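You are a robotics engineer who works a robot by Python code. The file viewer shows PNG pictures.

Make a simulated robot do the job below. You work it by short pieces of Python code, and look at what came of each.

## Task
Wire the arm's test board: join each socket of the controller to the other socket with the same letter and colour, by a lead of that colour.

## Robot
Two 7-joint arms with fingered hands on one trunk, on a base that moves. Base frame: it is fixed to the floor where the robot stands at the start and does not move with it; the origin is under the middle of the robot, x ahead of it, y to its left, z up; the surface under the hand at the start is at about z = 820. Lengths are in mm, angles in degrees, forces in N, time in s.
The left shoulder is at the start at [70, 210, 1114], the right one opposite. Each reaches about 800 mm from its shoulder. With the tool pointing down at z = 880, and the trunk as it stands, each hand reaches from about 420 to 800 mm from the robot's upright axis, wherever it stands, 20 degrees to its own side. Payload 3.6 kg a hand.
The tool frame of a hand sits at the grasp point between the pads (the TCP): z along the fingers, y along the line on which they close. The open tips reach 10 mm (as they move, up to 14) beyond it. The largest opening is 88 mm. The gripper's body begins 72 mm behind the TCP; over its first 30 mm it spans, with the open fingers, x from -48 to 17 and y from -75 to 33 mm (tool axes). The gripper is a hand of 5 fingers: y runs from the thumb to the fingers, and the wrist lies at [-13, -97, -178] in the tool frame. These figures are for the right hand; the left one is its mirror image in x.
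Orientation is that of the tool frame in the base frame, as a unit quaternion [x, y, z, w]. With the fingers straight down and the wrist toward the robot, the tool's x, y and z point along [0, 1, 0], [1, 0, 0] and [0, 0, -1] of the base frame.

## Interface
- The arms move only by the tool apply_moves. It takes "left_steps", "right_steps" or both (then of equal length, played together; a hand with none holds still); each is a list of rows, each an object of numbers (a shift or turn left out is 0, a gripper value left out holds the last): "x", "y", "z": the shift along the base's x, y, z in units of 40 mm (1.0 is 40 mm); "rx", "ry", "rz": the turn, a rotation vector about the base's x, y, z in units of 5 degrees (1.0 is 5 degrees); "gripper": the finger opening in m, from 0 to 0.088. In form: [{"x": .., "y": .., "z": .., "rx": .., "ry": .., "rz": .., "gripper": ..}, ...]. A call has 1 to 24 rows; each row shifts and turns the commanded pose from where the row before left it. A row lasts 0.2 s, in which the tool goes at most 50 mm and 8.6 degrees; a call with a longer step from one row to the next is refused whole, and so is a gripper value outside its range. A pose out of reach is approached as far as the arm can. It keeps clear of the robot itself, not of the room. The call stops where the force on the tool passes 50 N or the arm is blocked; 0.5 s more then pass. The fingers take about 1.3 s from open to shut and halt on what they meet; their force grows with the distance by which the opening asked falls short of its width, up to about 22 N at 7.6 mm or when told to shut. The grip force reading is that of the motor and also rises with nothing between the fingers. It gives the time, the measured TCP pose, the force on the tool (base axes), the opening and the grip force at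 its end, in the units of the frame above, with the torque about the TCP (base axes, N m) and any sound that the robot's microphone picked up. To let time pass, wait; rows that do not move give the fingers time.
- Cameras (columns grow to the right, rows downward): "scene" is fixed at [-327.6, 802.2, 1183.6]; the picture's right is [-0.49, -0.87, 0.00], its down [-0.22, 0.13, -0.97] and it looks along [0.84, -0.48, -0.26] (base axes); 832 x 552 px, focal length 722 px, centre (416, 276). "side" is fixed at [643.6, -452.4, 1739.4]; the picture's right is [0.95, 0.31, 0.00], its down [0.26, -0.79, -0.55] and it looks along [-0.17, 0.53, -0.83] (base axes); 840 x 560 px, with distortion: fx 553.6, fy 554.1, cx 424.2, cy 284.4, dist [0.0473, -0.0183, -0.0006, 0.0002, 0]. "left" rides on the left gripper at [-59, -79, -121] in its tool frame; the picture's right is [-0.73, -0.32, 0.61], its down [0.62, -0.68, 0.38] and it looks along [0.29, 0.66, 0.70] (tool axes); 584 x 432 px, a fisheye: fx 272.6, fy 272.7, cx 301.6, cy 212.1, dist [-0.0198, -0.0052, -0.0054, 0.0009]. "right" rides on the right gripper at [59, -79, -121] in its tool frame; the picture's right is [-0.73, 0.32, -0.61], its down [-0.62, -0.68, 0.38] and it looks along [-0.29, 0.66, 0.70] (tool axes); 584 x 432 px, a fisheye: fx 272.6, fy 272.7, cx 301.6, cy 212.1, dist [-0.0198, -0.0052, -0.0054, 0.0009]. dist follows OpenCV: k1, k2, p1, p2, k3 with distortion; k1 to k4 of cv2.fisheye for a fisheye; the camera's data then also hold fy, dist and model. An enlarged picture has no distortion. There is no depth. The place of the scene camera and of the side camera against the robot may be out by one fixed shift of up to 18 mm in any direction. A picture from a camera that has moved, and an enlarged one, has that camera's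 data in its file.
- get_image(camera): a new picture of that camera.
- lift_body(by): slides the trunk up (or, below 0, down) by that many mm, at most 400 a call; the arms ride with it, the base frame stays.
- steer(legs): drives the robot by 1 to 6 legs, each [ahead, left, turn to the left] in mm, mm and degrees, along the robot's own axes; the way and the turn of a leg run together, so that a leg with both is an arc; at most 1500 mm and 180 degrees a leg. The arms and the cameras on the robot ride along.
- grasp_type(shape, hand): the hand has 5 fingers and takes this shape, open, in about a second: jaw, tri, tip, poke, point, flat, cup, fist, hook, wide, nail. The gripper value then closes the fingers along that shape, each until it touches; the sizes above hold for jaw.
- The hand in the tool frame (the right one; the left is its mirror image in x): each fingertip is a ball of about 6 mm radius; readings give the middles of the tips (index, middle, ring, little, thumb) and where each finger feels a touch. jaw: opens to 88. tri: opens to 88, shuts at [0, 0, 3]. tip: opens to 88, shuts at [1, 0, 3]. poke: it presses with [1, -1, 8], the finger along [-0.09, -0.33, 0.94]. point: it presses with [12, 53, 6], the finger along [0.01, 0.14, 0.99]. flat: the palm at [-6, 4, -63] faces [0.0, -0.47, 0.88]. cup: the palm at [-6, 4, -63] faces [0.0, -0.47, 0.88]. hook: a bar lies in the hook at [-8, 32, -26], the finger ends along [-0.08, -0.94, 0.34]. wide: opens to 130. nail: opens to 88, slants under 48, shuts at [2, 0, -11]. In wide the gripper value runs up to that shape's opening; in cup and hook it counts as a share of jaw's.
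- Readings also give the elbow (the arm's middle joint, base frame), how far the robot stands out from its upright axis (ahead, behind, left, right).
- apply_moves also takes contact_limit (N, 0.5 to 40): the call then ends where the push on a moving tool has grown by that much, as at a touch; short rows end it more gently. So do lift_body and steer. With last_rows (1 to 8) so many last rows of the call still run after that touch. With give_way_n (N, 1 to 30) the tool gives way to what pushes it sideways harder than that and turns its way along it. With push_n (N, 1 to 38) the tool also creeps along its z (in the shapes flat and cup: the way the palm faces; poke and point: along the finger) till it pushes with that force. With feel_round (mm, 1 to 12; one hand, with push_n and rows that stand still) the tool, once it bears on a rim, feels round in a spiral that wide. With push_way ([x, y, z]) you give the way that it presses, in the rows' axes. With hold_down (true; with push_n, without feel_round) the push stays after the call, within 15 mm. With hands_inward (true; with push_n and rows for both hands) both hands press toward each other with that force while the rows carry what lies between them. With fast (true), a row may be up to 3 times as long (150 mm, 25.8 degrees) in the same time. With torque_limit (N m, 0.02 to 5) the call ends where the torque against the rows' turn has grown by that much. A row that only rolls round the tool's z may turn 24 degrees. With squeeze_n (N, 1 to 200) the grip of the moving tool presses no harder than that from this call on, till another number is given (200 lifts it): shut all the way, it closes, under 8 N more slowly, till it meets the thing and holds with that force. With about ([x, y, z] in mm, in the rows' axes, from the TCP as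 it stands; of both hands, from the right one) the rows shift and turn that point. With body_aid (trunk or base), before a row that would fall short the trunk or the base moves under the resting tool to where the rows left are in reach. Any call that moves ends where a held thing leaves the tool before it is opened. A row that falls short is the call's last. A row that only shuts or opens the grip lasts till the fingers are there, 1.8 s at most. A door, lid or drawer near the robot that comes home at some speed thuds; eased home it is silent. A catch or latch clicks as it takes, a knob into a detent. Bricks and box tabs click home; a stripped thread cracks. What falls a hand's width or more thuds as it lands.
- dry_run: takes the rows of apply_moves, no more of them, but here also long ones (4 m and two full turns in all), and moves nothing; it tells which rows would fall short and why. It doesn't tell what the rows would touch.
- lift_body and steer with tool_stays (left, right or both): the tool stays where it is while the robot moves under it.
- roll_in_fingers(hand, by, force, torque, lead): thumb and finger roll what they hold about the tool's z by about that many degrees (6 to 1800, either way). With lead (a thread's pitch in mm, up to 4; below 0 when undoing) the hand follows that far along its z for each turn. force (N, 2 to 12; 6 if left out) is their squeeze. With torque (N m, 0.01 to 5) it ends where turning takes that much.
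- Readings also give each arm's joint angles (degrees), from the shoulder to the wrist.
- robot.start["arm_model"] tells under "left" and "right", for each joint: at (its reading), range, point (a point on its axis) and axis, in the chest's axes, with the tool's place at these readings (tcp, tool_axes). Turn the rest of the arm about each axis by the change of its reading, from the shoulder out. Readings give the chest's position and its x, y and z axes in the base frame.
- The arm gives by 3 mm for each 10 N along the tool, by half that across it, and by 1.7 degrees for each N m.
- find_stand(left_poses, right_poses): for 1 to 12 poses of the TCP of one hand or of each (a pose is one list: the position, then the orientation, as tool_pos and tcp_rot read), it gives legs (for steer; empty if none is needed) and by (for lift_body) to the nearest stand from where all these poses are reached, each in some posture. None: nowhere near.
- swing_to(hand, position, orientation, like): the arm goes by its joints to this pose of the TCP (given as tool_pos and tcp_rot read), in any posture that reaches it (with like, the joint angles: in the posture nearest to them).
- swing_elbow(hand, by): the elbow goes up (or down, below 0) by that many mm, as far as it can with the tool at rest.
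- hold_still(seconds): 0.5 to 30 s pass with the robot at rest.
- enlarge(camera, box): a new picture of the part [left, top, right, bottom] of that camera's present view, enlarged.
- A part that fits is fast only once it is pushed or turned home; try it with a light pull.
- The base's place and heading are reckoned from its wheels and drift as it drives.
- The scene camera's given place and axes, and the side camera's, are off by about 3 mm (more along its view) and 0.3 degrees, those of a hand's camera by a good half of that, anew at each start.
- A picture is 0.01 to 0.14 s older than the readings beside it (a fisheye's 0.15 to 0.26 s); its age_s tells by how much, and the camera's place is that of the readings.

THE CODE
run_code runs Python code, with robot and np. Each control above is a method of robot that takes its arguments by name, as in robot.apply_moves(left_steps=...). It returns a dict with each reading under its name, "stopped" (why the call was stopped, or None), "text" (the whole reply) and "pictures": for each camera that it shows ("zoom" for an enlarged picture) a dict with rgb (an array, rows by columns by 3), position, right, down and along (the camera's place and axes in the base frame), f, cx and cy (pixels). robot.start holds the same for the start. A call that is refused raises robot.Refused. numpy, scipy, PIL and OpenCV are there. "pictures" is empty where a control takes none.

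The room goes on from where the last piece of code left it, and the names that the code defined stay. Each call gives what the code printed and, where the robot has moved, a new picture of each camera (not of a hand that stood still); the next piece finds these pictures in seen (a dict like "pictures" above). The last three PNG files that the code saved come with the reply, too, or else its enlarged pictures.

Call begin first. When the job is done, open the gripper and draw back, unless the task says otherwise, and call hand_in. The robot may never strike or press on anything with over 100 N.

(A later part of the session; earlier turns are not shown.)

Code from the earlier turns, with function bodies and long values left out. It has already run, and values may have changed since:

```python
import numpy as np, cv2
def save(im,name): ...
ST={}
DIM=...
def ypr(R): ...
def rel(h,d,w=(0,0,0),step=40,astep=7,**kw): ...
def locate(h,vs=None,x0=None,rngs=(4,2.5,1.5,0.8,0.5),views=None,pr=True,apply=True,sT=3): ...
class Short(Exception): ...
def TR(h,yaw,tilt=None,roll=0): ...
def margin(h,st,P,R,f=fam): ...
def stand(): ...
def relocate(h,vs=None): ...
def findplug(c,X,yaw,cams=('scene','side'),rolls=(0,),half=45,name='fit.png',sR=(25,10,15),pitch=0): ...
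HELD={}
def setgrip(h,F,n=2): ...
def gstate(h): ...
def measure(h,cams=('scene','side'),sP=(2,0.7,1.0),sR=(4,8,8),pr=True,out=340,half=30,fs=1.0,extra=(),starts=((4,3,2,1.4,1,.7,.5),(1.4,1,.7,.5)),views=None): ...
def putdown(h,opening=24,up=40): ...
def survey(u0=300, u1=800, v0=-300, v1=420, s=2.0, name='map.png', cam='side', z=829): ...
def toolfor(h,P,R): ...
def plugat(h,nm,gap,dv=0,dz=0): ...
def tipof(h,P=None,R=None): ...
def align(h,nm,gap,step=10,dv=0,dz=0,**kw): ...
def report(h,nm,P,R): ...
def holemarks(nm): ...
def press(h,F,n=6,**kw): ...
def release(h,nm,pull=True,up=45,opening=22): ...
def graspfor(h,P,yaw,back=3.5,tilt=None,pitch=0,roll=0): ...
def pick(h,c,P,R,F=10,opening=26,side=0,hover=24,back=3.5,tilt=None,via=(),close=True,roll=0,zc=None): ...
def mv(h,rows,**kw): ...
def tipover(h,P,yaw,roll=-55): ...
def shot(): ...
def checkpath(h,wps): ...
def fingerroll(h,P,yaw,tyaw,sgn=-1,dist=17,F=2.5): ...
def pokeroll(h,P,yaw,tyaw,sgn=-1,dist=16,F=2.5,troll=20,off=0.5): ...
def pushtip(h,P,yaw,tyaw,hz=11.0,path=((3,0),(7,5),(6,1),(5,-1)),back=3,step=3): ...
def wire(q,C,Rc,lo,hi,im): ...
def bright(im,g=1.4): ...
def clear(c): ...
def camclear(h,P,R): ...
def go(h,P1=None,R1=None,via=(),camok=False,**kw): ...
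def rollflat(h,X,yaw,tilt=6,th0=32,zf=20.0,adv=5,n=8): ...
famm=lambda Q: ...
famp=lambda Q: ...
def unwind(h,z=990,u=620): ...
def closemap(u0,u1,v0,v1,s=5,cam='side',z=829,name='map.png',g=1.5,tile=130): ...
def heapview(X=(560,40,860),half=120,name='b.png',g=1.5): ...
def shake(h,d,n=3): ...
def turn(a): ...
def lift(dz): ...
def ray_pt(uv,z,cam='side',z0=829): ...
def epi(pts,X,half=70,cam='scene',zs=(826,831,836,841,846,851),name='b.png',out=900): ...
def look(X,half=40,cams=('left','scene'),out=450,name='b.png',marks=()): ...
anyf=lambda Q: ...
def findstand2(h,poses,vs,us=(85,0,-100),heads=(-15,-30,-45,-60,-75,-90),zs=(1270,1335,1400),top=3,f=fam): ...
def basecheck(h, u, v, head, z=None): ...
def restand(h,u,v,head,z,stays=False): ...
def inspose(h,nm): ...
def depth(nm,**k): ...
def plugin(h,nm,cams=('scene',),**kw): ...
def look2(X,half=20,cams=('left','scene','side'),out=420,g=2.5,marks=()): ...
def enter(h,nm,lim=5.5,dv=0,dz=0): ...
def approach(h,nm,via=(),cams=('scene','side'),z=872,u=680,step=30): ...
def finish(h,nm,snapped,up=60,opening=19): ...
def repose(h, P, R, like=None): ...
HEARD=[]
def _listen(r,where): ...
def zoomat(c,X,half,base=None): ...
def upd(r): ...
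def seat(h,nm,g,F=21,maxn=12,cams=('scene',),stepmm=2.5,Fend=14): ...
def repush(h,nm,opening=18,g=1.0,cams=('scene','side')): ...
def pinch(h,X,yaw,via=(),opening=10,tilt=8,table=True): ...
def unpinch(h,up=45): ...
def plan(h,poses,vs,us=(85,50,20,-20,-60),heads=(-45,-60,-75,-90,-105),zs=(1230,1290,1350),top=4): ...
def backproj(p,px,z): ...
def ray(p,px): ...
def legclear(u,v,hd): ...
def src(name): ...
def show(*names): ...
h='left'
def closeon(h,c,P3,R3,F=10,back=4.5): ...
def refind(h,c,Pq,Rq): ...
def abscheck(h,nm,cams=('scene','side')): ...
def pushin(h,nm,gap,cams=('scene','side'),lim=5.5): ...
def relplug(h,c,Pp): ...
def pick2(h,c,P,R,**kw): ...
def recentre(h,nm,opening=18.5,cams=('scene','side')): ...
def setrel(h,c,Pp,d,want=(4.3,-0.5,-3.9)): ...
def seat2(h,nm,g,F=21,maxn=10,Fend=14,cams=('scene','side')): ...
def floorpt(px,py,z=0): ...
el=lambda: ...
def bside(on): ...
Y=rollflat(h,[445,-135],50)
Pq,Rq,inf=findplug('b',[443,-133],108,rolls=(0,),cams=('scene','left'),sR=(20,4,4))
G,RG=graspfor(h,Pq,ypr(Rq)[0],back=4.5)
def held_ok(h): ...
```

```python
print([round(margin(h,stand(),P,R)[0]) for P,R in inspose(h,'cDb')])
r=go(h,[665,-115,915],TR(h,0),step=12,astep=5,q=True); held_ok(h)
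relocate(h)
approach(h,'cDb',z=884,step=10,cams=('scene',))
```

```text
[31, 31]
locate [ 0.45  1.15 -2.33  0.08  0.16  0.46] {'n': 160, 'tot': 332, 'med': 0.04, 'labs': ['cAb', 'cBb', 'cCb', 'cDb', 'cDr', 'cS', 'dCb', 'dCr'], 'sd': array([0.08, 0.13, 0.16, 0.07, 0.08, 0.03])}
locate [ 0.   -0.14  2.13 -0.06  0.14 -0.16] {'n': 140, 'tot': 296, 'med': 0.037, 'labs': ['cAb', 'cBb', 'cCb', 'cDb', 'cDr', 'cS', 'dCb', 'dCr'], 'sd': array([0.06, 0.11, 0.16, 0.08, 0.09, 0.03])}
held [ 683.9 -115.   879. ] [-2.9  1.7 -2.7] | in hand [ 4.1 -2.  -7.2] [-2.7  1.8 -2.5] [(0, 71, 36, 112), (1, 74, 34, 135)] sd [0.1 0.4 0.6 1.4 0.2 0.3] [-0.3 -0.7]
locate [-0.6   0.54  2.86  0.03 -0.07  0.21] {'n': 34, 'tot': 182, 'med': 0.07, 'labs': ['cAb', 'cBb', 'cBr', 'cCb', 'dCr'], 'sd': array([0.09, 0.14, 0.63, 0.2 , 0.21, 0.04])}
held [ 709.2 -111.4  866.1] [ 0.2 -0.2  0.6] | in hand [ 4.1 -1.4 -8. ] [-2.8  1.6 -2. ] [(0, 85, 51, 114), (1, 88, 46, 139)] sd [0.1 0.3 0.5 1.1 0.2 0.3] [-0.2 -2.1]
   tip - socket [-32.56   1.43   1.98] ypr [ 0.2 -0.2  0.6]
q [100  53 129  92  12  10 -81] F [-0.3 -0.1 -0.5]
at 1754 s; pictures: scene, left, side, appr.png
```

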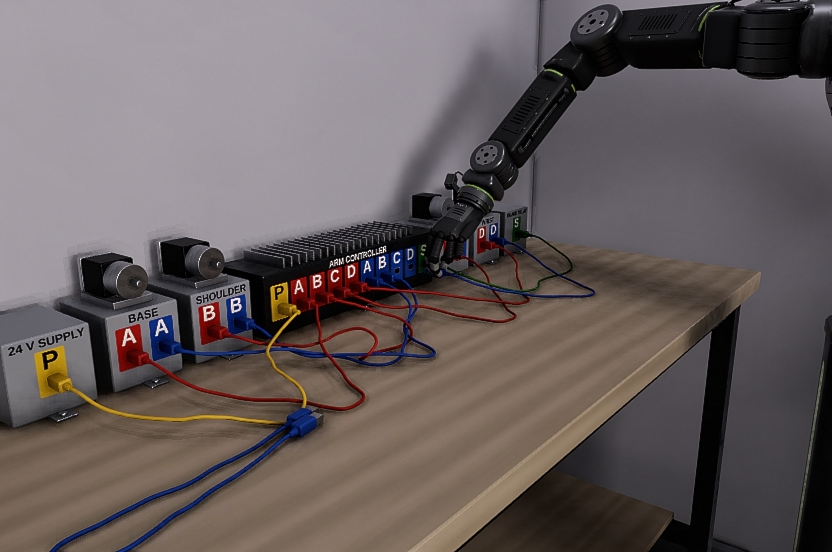

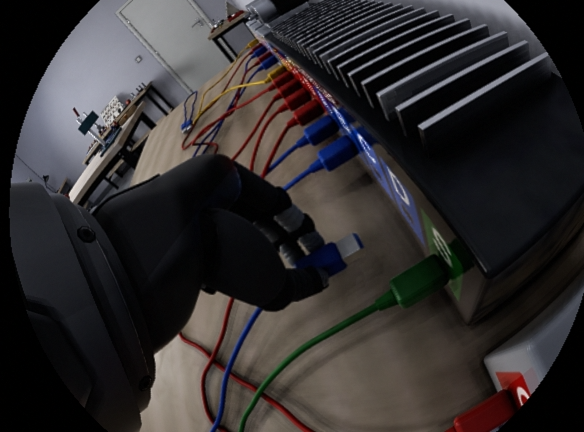

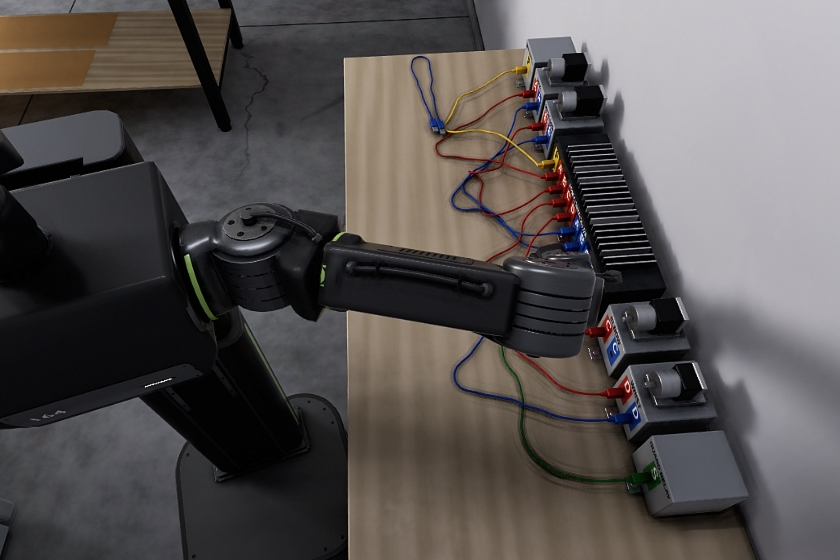

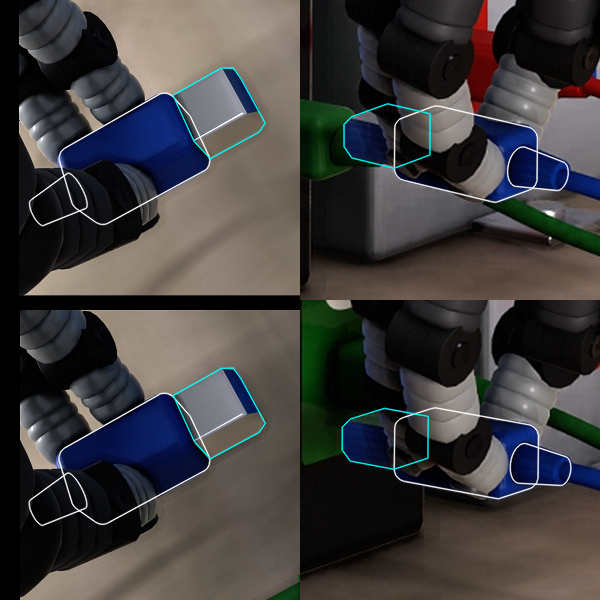

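```python
align(h,'cDb',45); locate(h)
P,R,i1=measure(h,cams=('scene',),out=300); report(h,'cDb',P,R)
align(h,'cDb',34); x,info,vw=locate(h)
P,R,i2=measure(h,cams=('scene',),out=300); report(h,'cDb',P,R); HELD[h]['ih0']=HELD[h]['ih']
save(np.vstack([i1['im'],i2['im']]),'appr.png')
```

```text
locate [-0.78 -0.36  7.1   0.14 -0.02  0.21] {'n': 45, 'tot': 238, 'med': 0.119, 'labs': ['cAb', 'cBb', 'cCb', 'cCr', 'cDb', 'dCr'], 'sd': array([0.09, 0.15, 1.01, 0.18, 0.2 , 0.05])}
held [ 696.2 -113.1  871.2] [ 0.4 -0.5 -0.8] | in hand [ 4.1 -1.5 -7.8] [-2.6  1.  -3. ] [(0, 81, 44, 113), (1, 29, 29, 138)] sd [0.1 0.4 0.5 1.2 1.4 1. ] [ 0.6 -0.2]
   tip - socket [-45.6   -0.19   6.93] ypr [ 0.4 -0.5 -0.8]
go left [ 704.4 -110.6  860.6] err [-0.7 -1.2 11.4] [0.4 0.  0.5] q [ 98  54 131  92  12   8 -80] F [0.  0.  0.6]
locate [ 0.05 -1.29 -0.08  0.02  0.21  0.11] {'n': 78, 'tot': 241, 'med': 0.059, 'labs': ['cAb', 'cBb', 'cCb', 'cDb', 'cDr', 'dCr'], 'sd': array([0.08, 0.12, 0.34, 0.15, 0.15, 0.05])}
held [ 708.5 -113.1  852.9] [-0.5  0.4  0.9] | in hand [ 4.1 -1.7 -7.4] [-2.7  1.5 -1.7] [(0, 93, 54, 114), (1, 89, 43, 137)] sd [0.1 0.3 0.5 1.  0.2 0.3] [-0.2  0.4]
   tip - socket [-33.35  -0.65 -10.87] ypr [-0.5  0.4  0.9]
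at 1755 s; pictures: scene, left, side, appr.png
```

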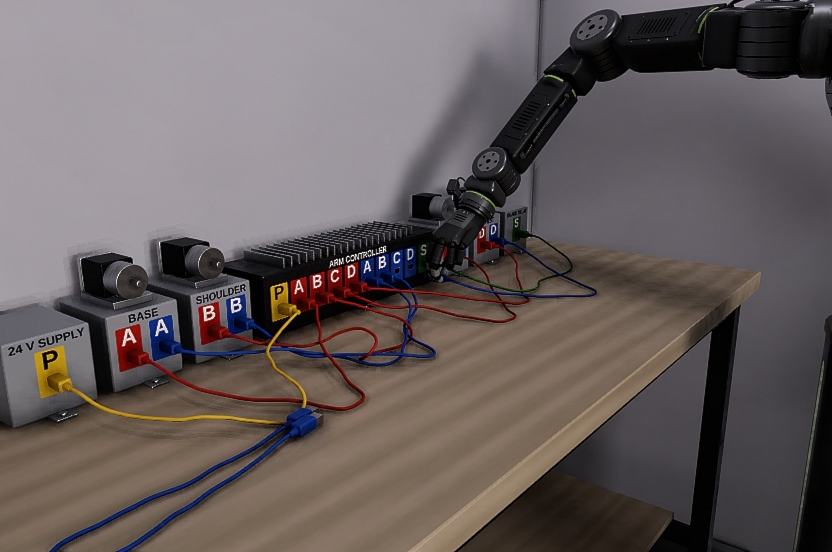

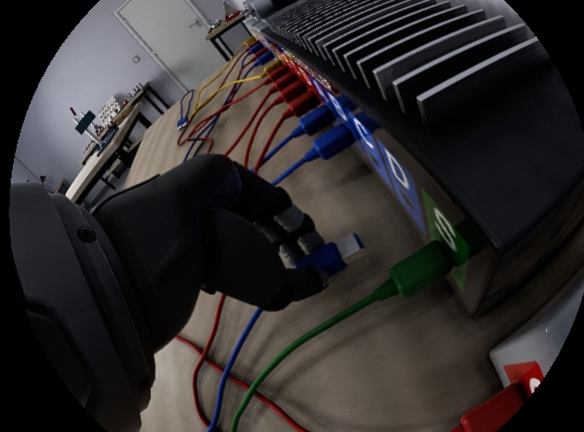

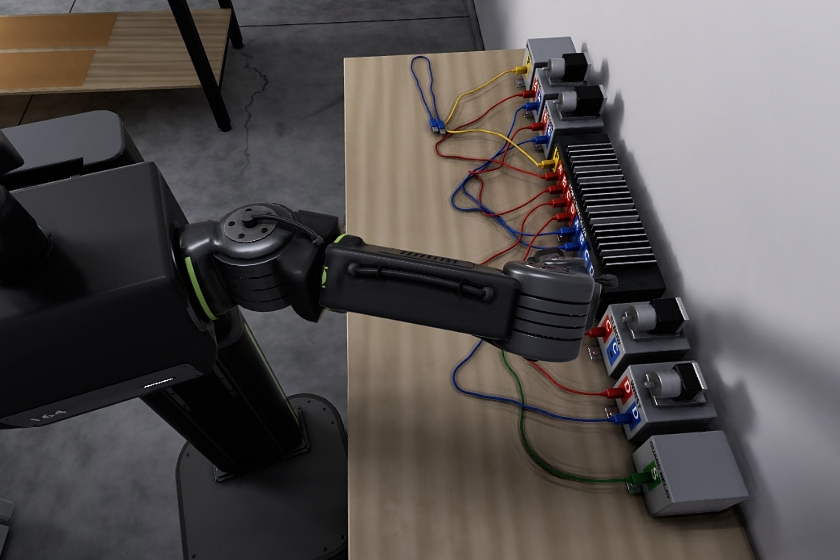

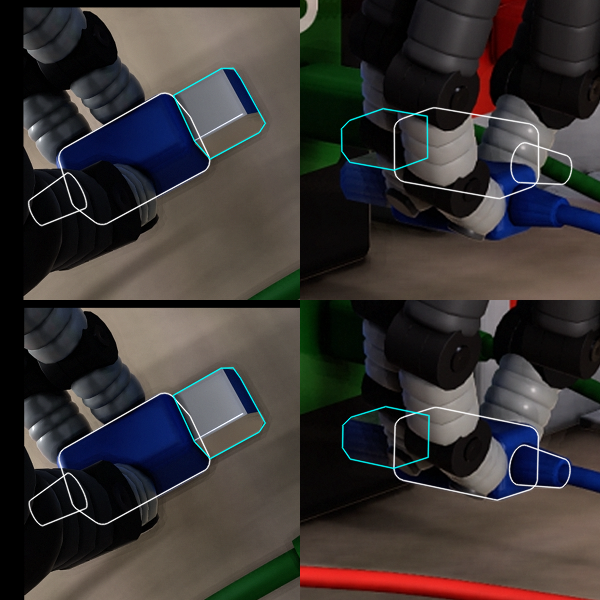

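```python
align(h,'cDb',30,step=4)
P,R,i1=measure(h,cams=('scene',),out=300); report(h,'cDb',P,R)
x,info,vw=locate(h,apply=False)
align(h,'cDb',8,step=5,contact_limit=3,camok=True)
P,R,i2=measure(h,cams=('scene',),out=300,extra=holemarks('cDb')); report(h,'cDb',P,R)
save(np.vstack([i1['im'],i2['im']]),'appr.png')
```

```text
held [ 711.8 -112.8  864.4] [0.  0.2 0.9] | in hand [ 4.1 -1.9 -7.1] [-2.7  1.7 -0.8] [(0, 93, 55, 114), (1, 81, 41, 138)] sd [0.1 0.3 0.5 1.1 0.2 0.3] [0.  0.2]
   tip - socket [-29.96  -0.05   0.51] ypr [0.  0.2 0.9]
locate [-1.41  0.29  1.39  0.05 -0.12  0.01] {'n': 28, 'tot': 174, 'med': 0.14, 'labs': ['cAb', 'cBb', 'cCb', 'dCr'], 'sd': array([0.11, 0.21, 0.84, 0.24, 0.22, 0.06])}
held [ 733.8 -112.8  864.5] [0.  0.1 0.8] | in hand [ 4.2 -2.1 -6.8] [-2.6  1.7 -0.1] [(0, 93, 55, 114), (1, 77, 34, 138)] sd [0.1 0.3 0.5 1.  0.2 0.3] [-0.3  0.4]
   tip - socket [-7.99 -0.1   0.57] ypr [0.  0.1 0.8]
at 1758 s; pictures: scene, left, side, appr.png
```

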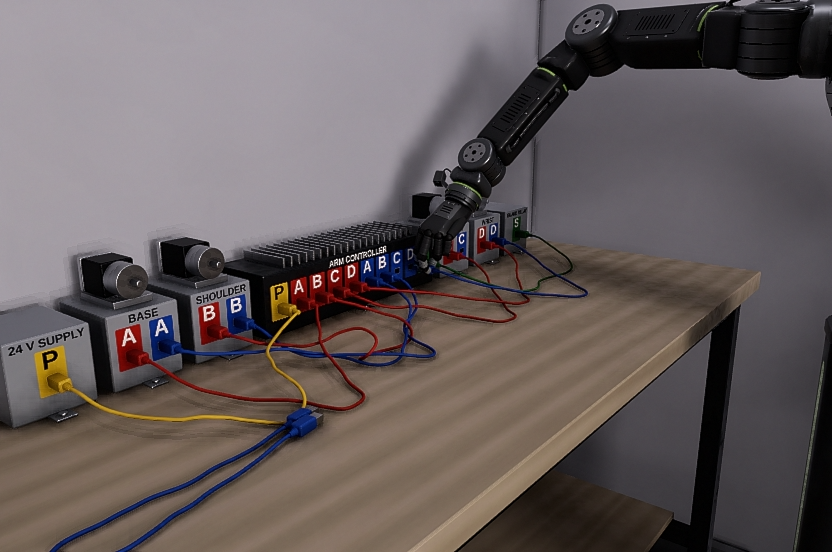

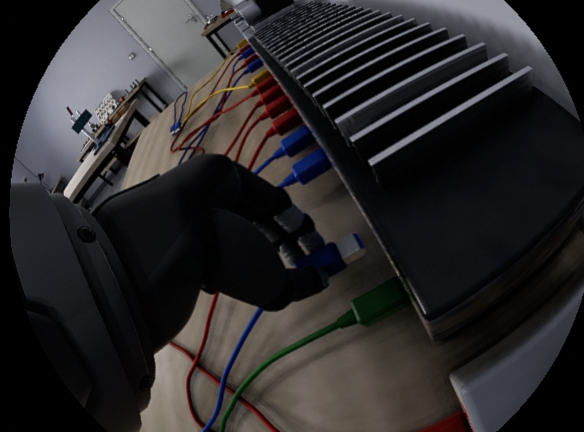

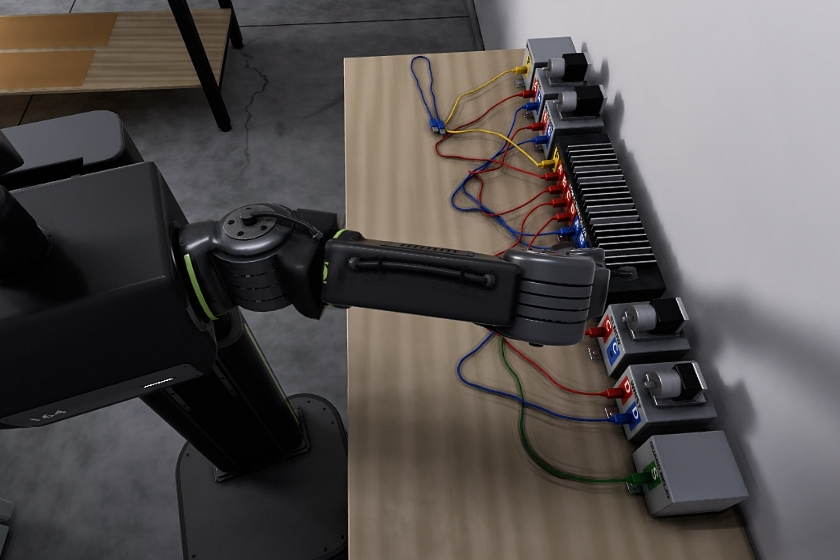

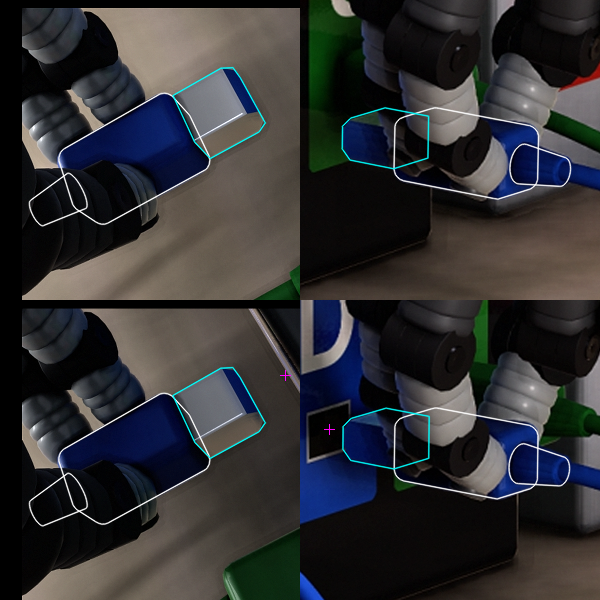

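```python
g=enter(h,'cDb'); print(); gstate(h)
```

```text
tip - socket [-2.93 -0.03  0.19] ypr [-0.1  0.1 -0.7]
STOPPED: stopped in row 19 (left hand): touch
moved [10.2  2.1  1.4] F [-2.5 -1.  -0.9]
cDb gap 6.33 off [-0.1  0.2] [ 0.5 -1.1 -0.4] [(0, 33, 0, 85)]  
t 1762.8 w 8.4 F 9.9 [[-6.5, 9.4, 2.2], [6.8, 9.5, 3.1], [0.9, -11.2, 1.4]] ['[[-7.7, 4.9, 3.3], [8.5, 5.1, 3.4], -, -, [0.7, -9.9, 2.3]]']
at 1763 s; pictures: scene, left, side, held.png
```

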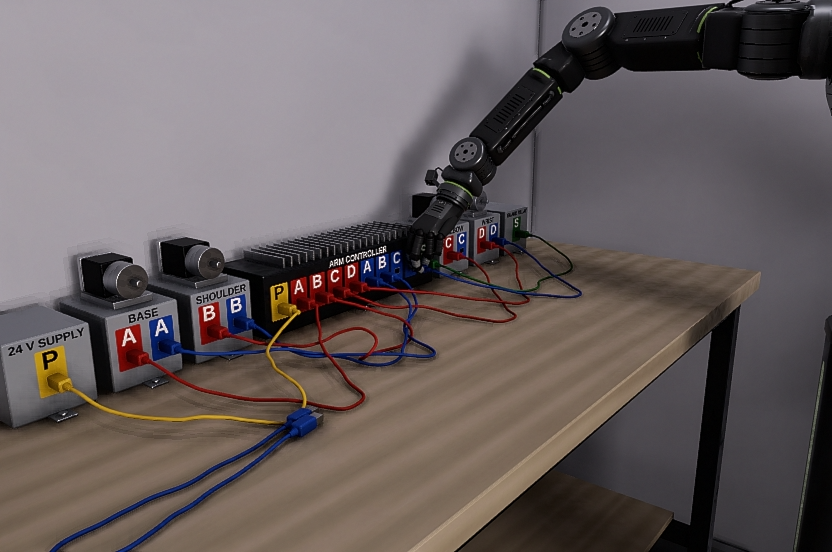

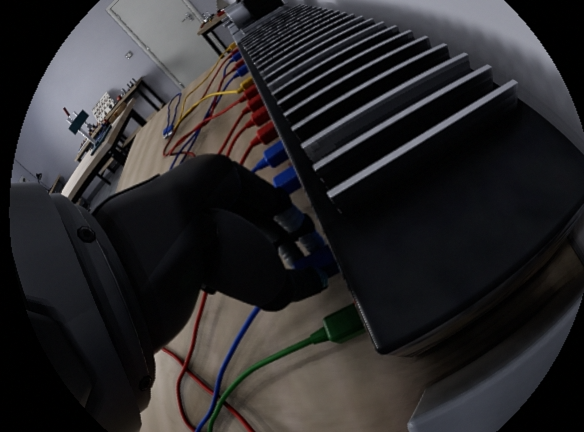

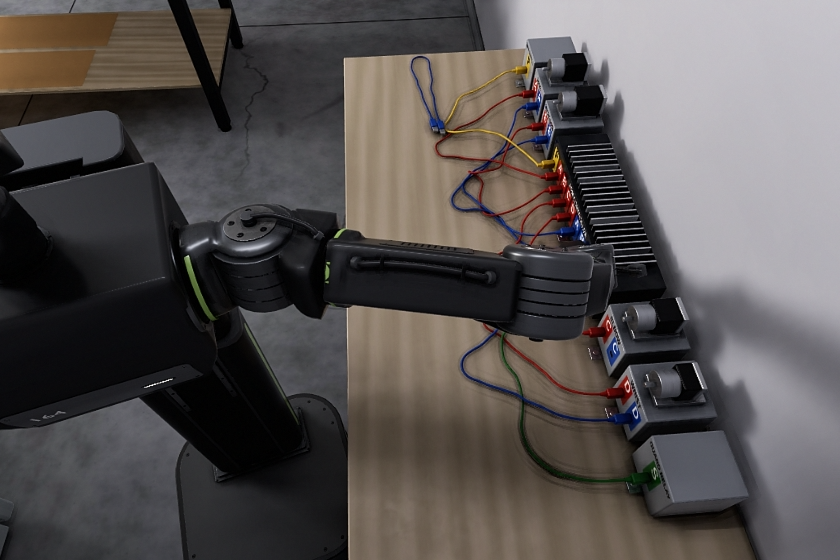

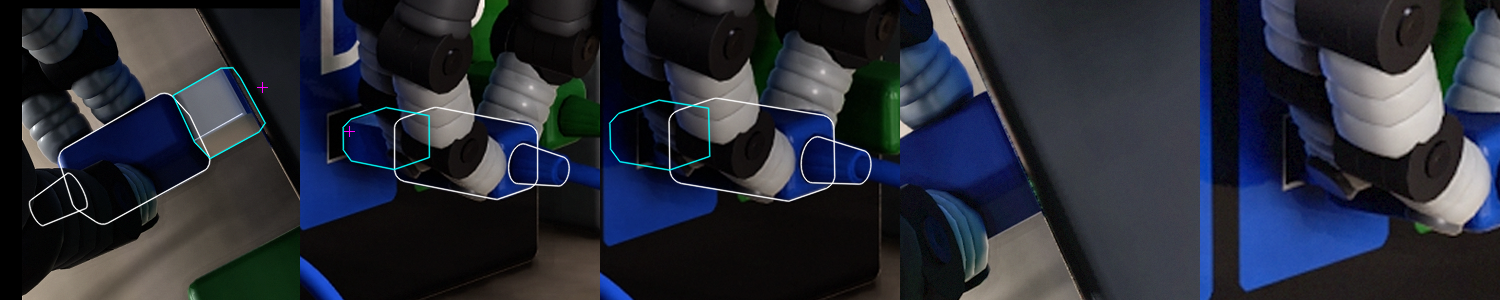

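```python
g,sn=seat2(h,'cDb',g,maxn=9,cams=('scene',)); print(g,sn)
if sn and g<1.2: finish(h,'cDb',sn)
```

```text
cDb gap 6.55 off [-0.2  0.6] [ 0.7 -2.2 -0. ] [(0, 36, 0, 84)]     F [-3.8 -0.6  0.8]
cDb gap 5.42 off [-0.2  0.5] [ 0.7 -2.2 -0.1] [(0, 33, 0, 84)]     F [-6.6 -0.5  0.3]
cDb gap 6.32 off [-0.3  0.8] [ 1. -3.  0.] [(0, 32, 0, 84)]     F [-9.6 -2.   1. ]
cDb gap 4.71 off [-0.2  0.5] [ 0.7 -2.4 -0. ] [(0, 34, 0, 84)]     F [-8.8 -0.1  0.8]
cDb gap 4.71 off [-0.2  0.7] [ 0.9 -2.9 -0.1] [(0, 33, 0, 84)]     F [-10.8   0.1   0.2]
cDb gap 4.08 off [-0.2  0.7] [ 0.9 -3.  -0. ] [(0, 32, 0, 84)]     F [-15.5   1.8  -1.9]
cDb gap 2.99 off [-0.2  0.6] [ 0.7 -2.2 -0.3] [(0, 26, 0, 84)]     F [-10.4   2.1   1.8]
cDb gap 3.0 off [-0.2  0.6] [ 0.7 -2.3 -0.3] [(0, 25, 0, 84)]     F [-12.9   2.9  -1. ]
cDb gap 1.97 off [-0.2  0.5] [ 0.9 -2.3  0.1] [(0, 37, 0, 84)]     F [-15.7   2.1   0.9]
1.9708431242006554 False
at 1774 s; pictures: scene, left, side, seat.png
```

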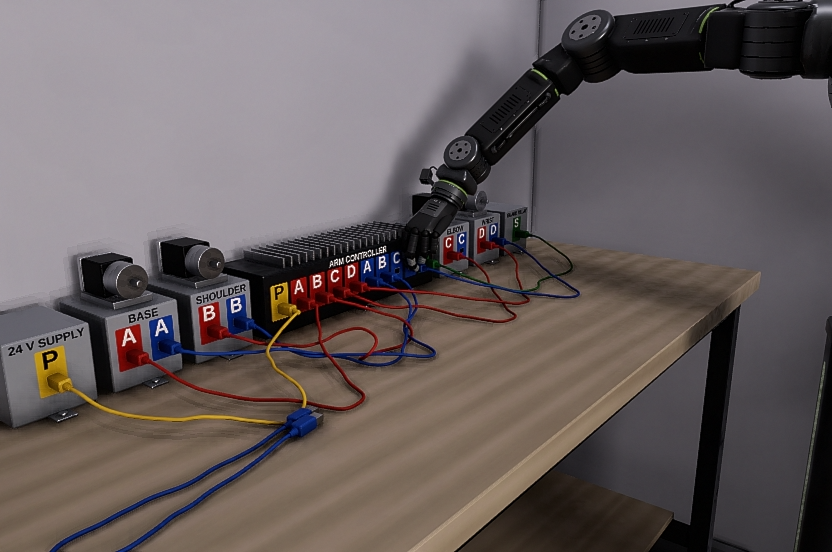

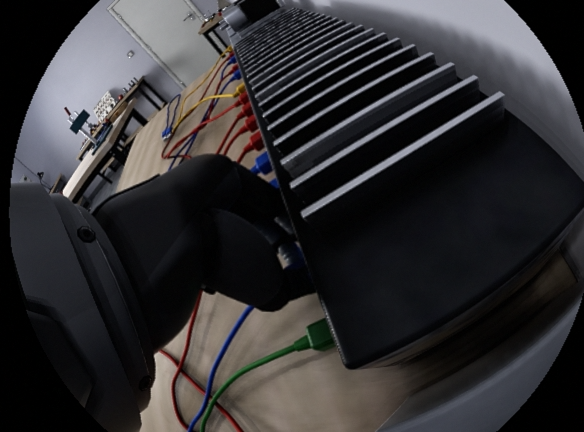

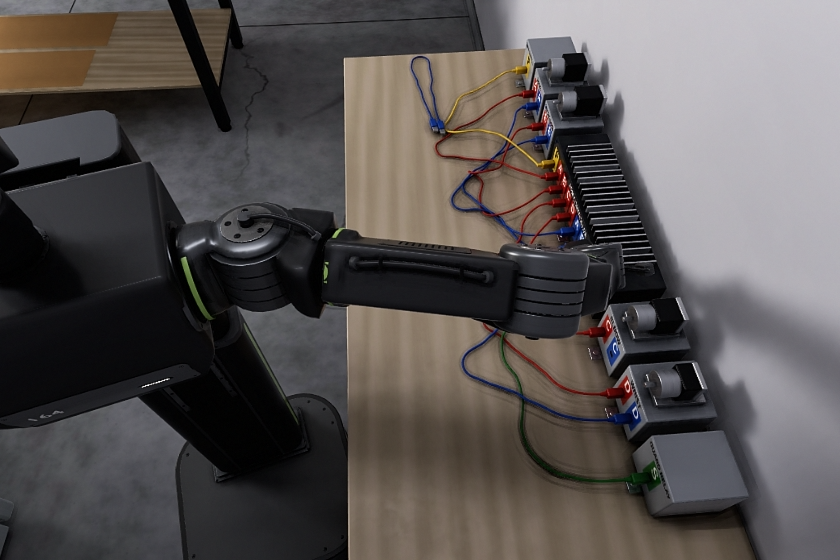

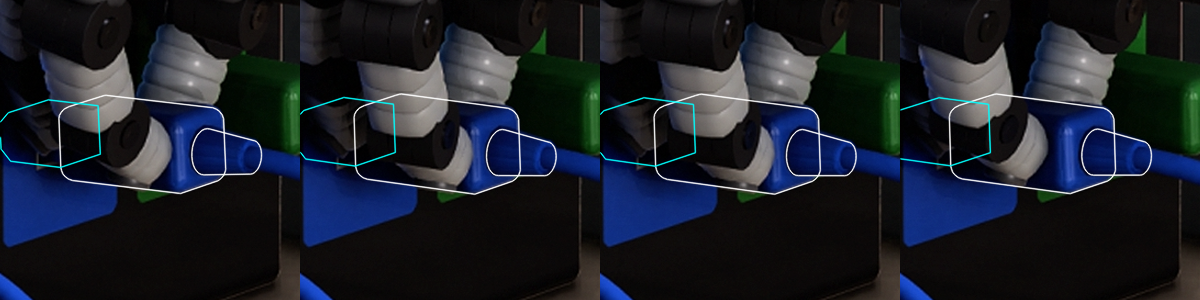

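```python
g,Pp,d=recentre(h,'cDb',opening=18,cams=('scene',))
a=look2([752,-112.7,864],half=28,cams=('left','scene'),out=420,g=2.0); save(a,'b.png')
```

```text
F [-1.6  1.9  3.4]
cDb gap 3.75 off [-0.1  0.5] [ 0.2  0.1 -1.4] [(0, 40, 0, 81)]  plug rel hand [ 2.5 -1.5 -4.9] [ 0.5  0.3 -0.2] [(0, 36, 0, 69)] [-0.2 -0.8 -1. ]
at 1781 s; pictures: scene, left, side, held.png, fit.png, b.png
```

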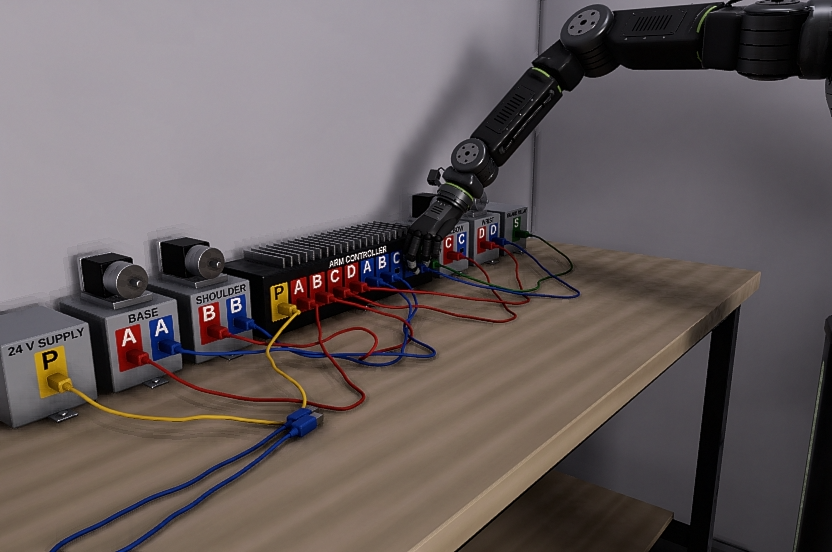

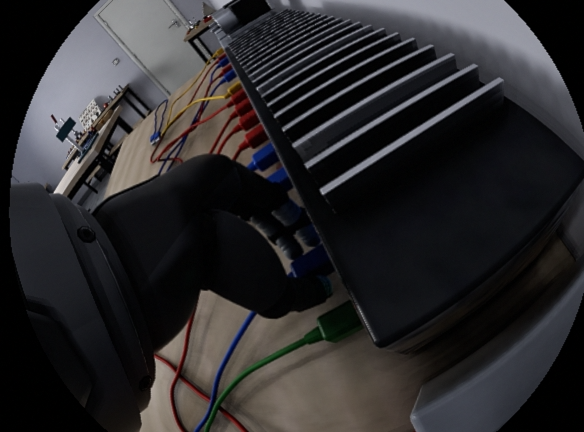

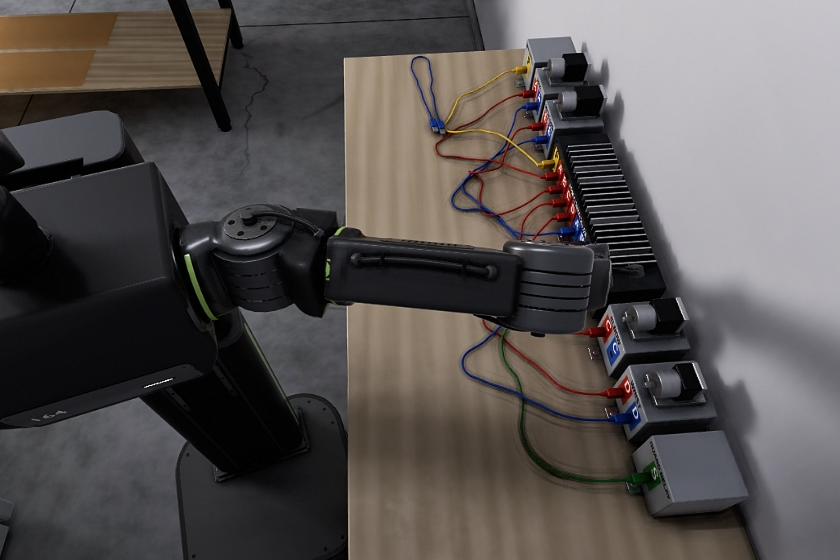

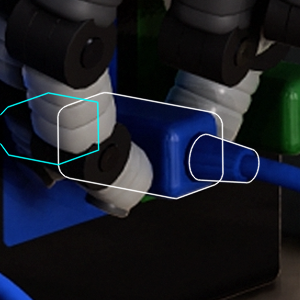

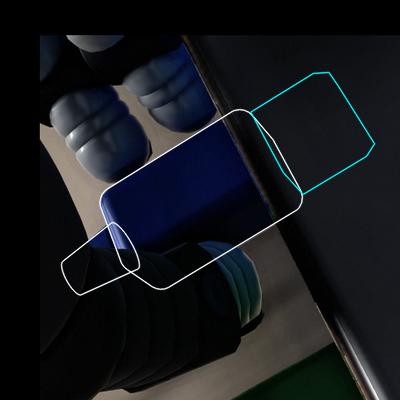

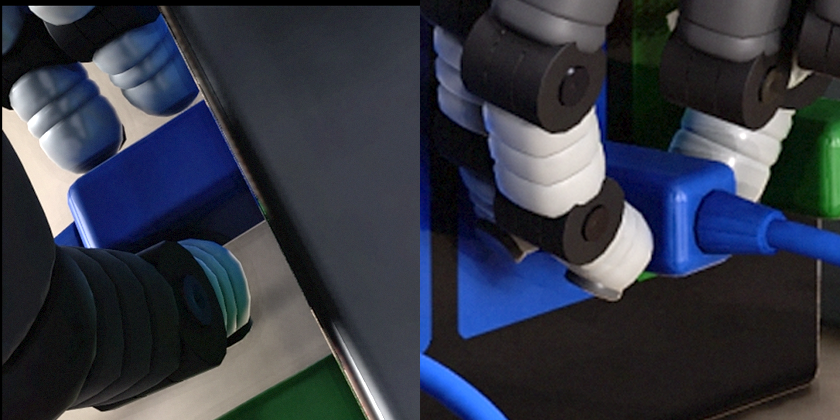

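```python
d=setrel(h,'b',Pp,d,want=(4.8,-0.5,-4.0))
g,sn=seat2(h,'cDb',g,cams=('scene',)); print(g,sn)
if sn and g<1.2: finish(h,'cDb',sn)
```

```text
corr [-2.3 -1.  -0.9]
plug rel hand [ 4.1  0.2 -4.3] [ 0.4  0.1 -0.2] [(0, 40, 0, 83)] [-0.7  0.6 -0.1]
corr [-0.7  0.7 -0.3]
plug rel hand [ 4.6 -0.5 -4.2] [ 0.4  0.1 -0.1] [(0, 38, 0, 83)] [-0.1  0.5 -0.3]
cDb gap 1.91 off [-0.1  0.3] [ 0.4 -0.9 -0.5] [(0, 18, 0, 82)]     F [-4.5 -0.3 -0.7]
cDb gap 0.91 off [-0.   0.1] [-0.   0.3 -0.4] [(0, 19, 0, 81)]     F [-6.2  1.8 -0.1]
cDb gap 1.69 off [ 0. -0.] [-0.7  1.6 -0.4] [(0, 35, 0, 81)]     F [-3.6  3.8  0.8]
cDb gap 1.64 off [-0.   0.1] [-0.6  1.3 -0.6] [(0, 39, 0, 81)]     F [-9.6  3.3 -0.8]
  >> heard: snap
cDb gap -0.38 off [-0.1  0.4] [ 0.3 -0.4 -1.3] [(0, 45, 0, 81)]     F [-13.2   3.2  -0.8]
cDb gap 0.29 off [-0.1  0.3] [ 0.5 -1.6 -0.4] [(0, 19, 0, 84)]     F [-14.5   0.3   0.7]
0.2927992982174601 True
cDb gap 1.06 off [ 0. -0.] [ 0.2 -0.1 -1.1] [(0, 29, 0, 81)]
at 1798 s; pictures: scene, left, side, fit.png, seat.png, done.png
```

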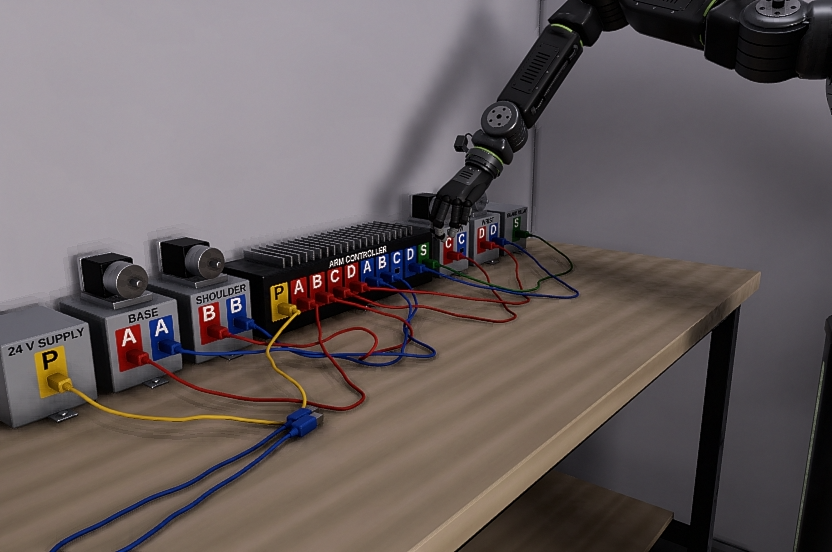

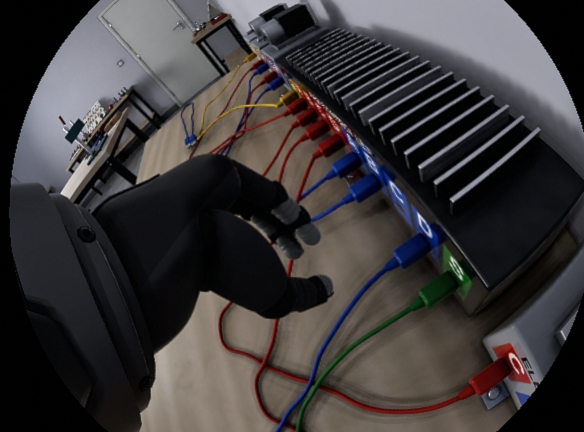

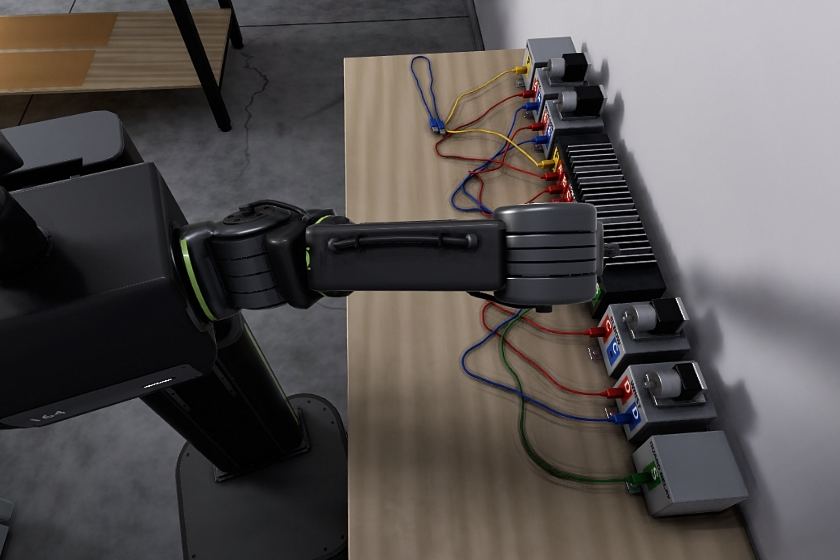

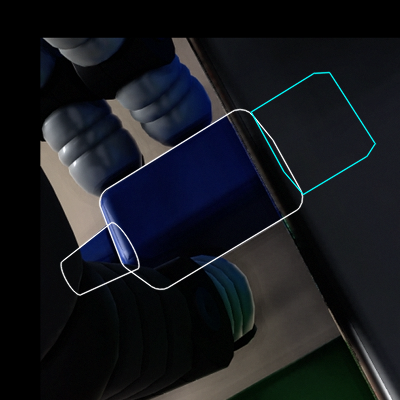

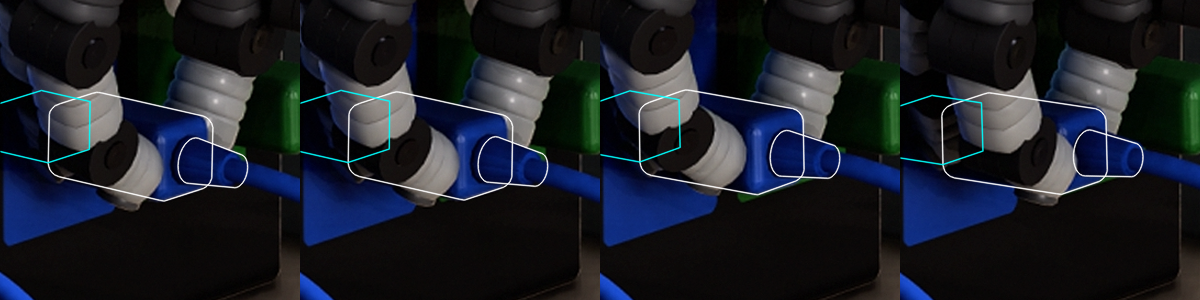

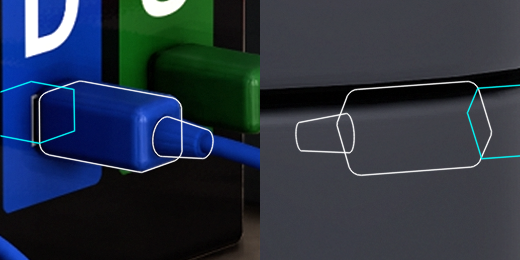

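```python
go(h,[560,-330,1000],TR(h,0),via=[([660,-120,980],TR(h,0))],q=True)
for nm in ('cDb','cS'): g,im=depth(nm,cams=('scene','side'),g0=(0,1.5,3),out=260)
m=closemap(420,680,250,680,s=2.6)
a=look2([530,385,832],half=45,cams=('scene','side'),out=520,g=1.5); save(a,'b.png')
```

```text
cDb gap 0.61 off [-0.2 -0. ] [ 1.2  0.7 -1.2] [(0, 28, 0, 81), (1, 62, 0, 91)]
cS gap 0.49 off [0.1 0.2] [ 0.   0.1 -5.5] [(0, 49, 0, 96), (1, 71, 0, 105)]
at 1800 s; pictures: scene, left, side, map.png, b.png
```

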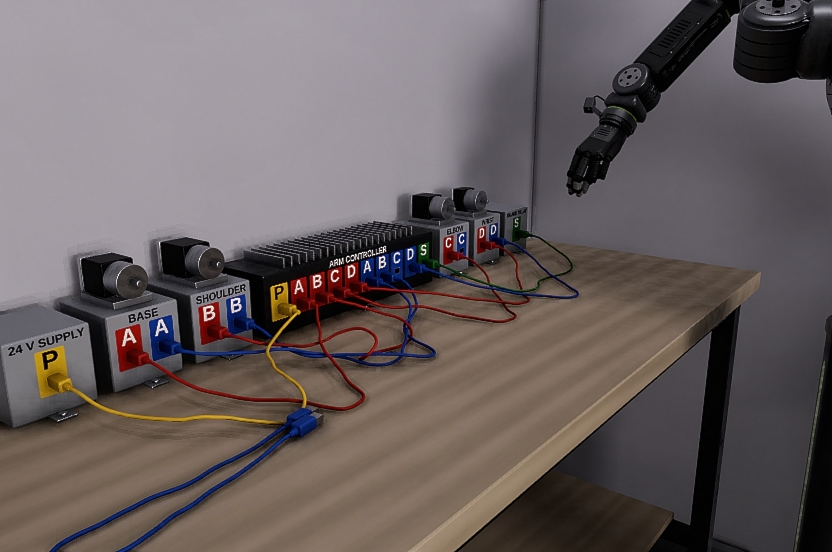

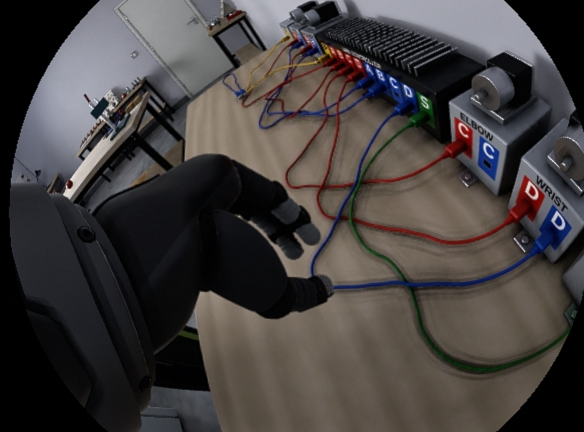

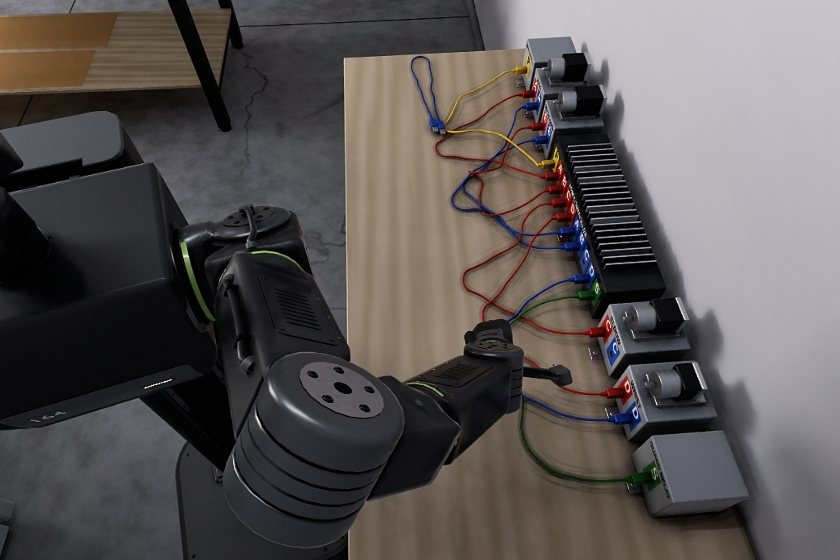

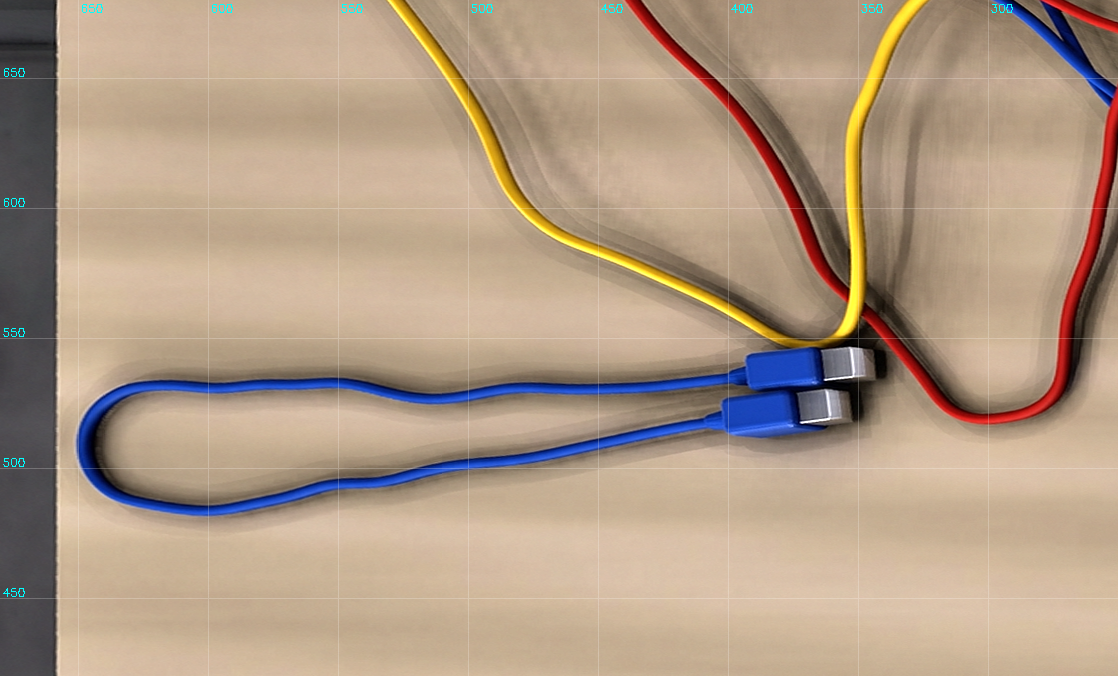

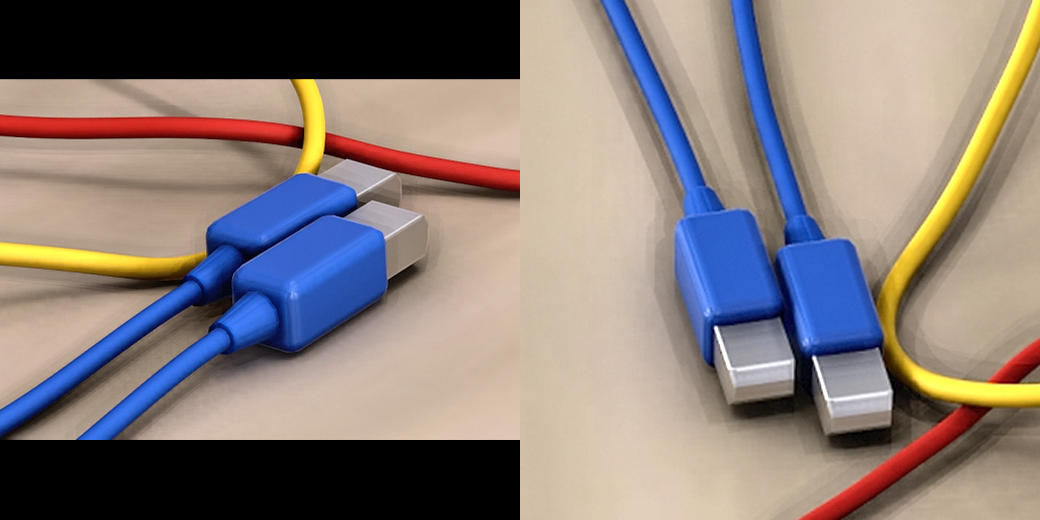

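```python
poses=[(np.array([503,490,835.]),TR(h,95,8)),(np.array([390,480,838.]),TR(h,95,8)),(np.array([533,420,835.]),TR(h,92,8)),(np.array([460,470,838.]),TR(h,110,8))]
print(plan(h,poses,vs=(160,240,320,400),us=(60,20,-20,-60),heads=(-60,-75,-90),zs=(1230,),top=6))
```

```text
[(27.4, 60, 160, -60, 1230), (26.6, 20, 320, -75, 1230), (26.3, 20, 400, -90, 1230), (24.8, 20, 240, -75, 1230), (23.7, 20, 160, -60, 1230), (23.7, -20, 320, -75, 1230)]
(60, 160, -60, 1230)
at 1800 s; pictures: none, as the robot has not moved
```

```python
go(h,[590,-200,1030],TR(h,0),q=True)
restand(h,25,20,-78,1235)
restand(h,15,320,-78,1235)
print(np.round(ST['left_joint angles']))
go(h,[660,400,935],TR(h,0),q=True); relocate(h)
print(np.round(ST['left_joint angles']))
X=np.array([503.5,490,826.])
pinch(h,X,97,via=[([540,470,930],TR(h,60))],opening=10)
print(np.round(ST['left_joint angles']))
```

```text
go left [ 593.2 -202.6 1032.5] err [-3.2  2.6 -2.5] [-0.2  0.2  0. ] q [132  19 108 135  13   5 -90] F [0.8 0.  0.5]
drive None [ 31.9   9.7 -78.3]
stand [  32.   10.  -78. 1238.] hand [ 585.   59. 1034.]
drive None [ 16.8 317.3 -78.4]
stand [  17.  317.  -78. 1238.] hand [ 569.  365. 1033.]
[133.  19. 108. 135.  13.   5. -90.]
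locate [ 4.64 10.17 -2.48 -0.23  0.22 -0.18] {'n': 127, 'tot': 246, 'med': 0.048, 'labs': ['dAb', 'dAr', 'dBb', 'dBr', 'dP'], 'sd': array([0.11, 0.16, 0.2 , 0.09, 0.09, 0.03])}
[117.  42. 117. 108.  14.   8. -85.]
STOPPED: stopped in row 11 (left hand): touch
[505.5 489.7 834.5] ['left_touch: [-, [10.8, 8.5, 10.3], -, -, -]']
t 1817.9 w 3.0 F 0.1 [[-6.9, 7.0, 2.5], [6.8, 6.1, 3.6], [0.3, -7.5, 2.5]] ['[-, [11.2, 5.5, 9.7], -, -, -]']
[106.  72. 127.  92.  36.  54. -36.]
at 1818 s; pictures: scene, right, left, side, pinch.png
```

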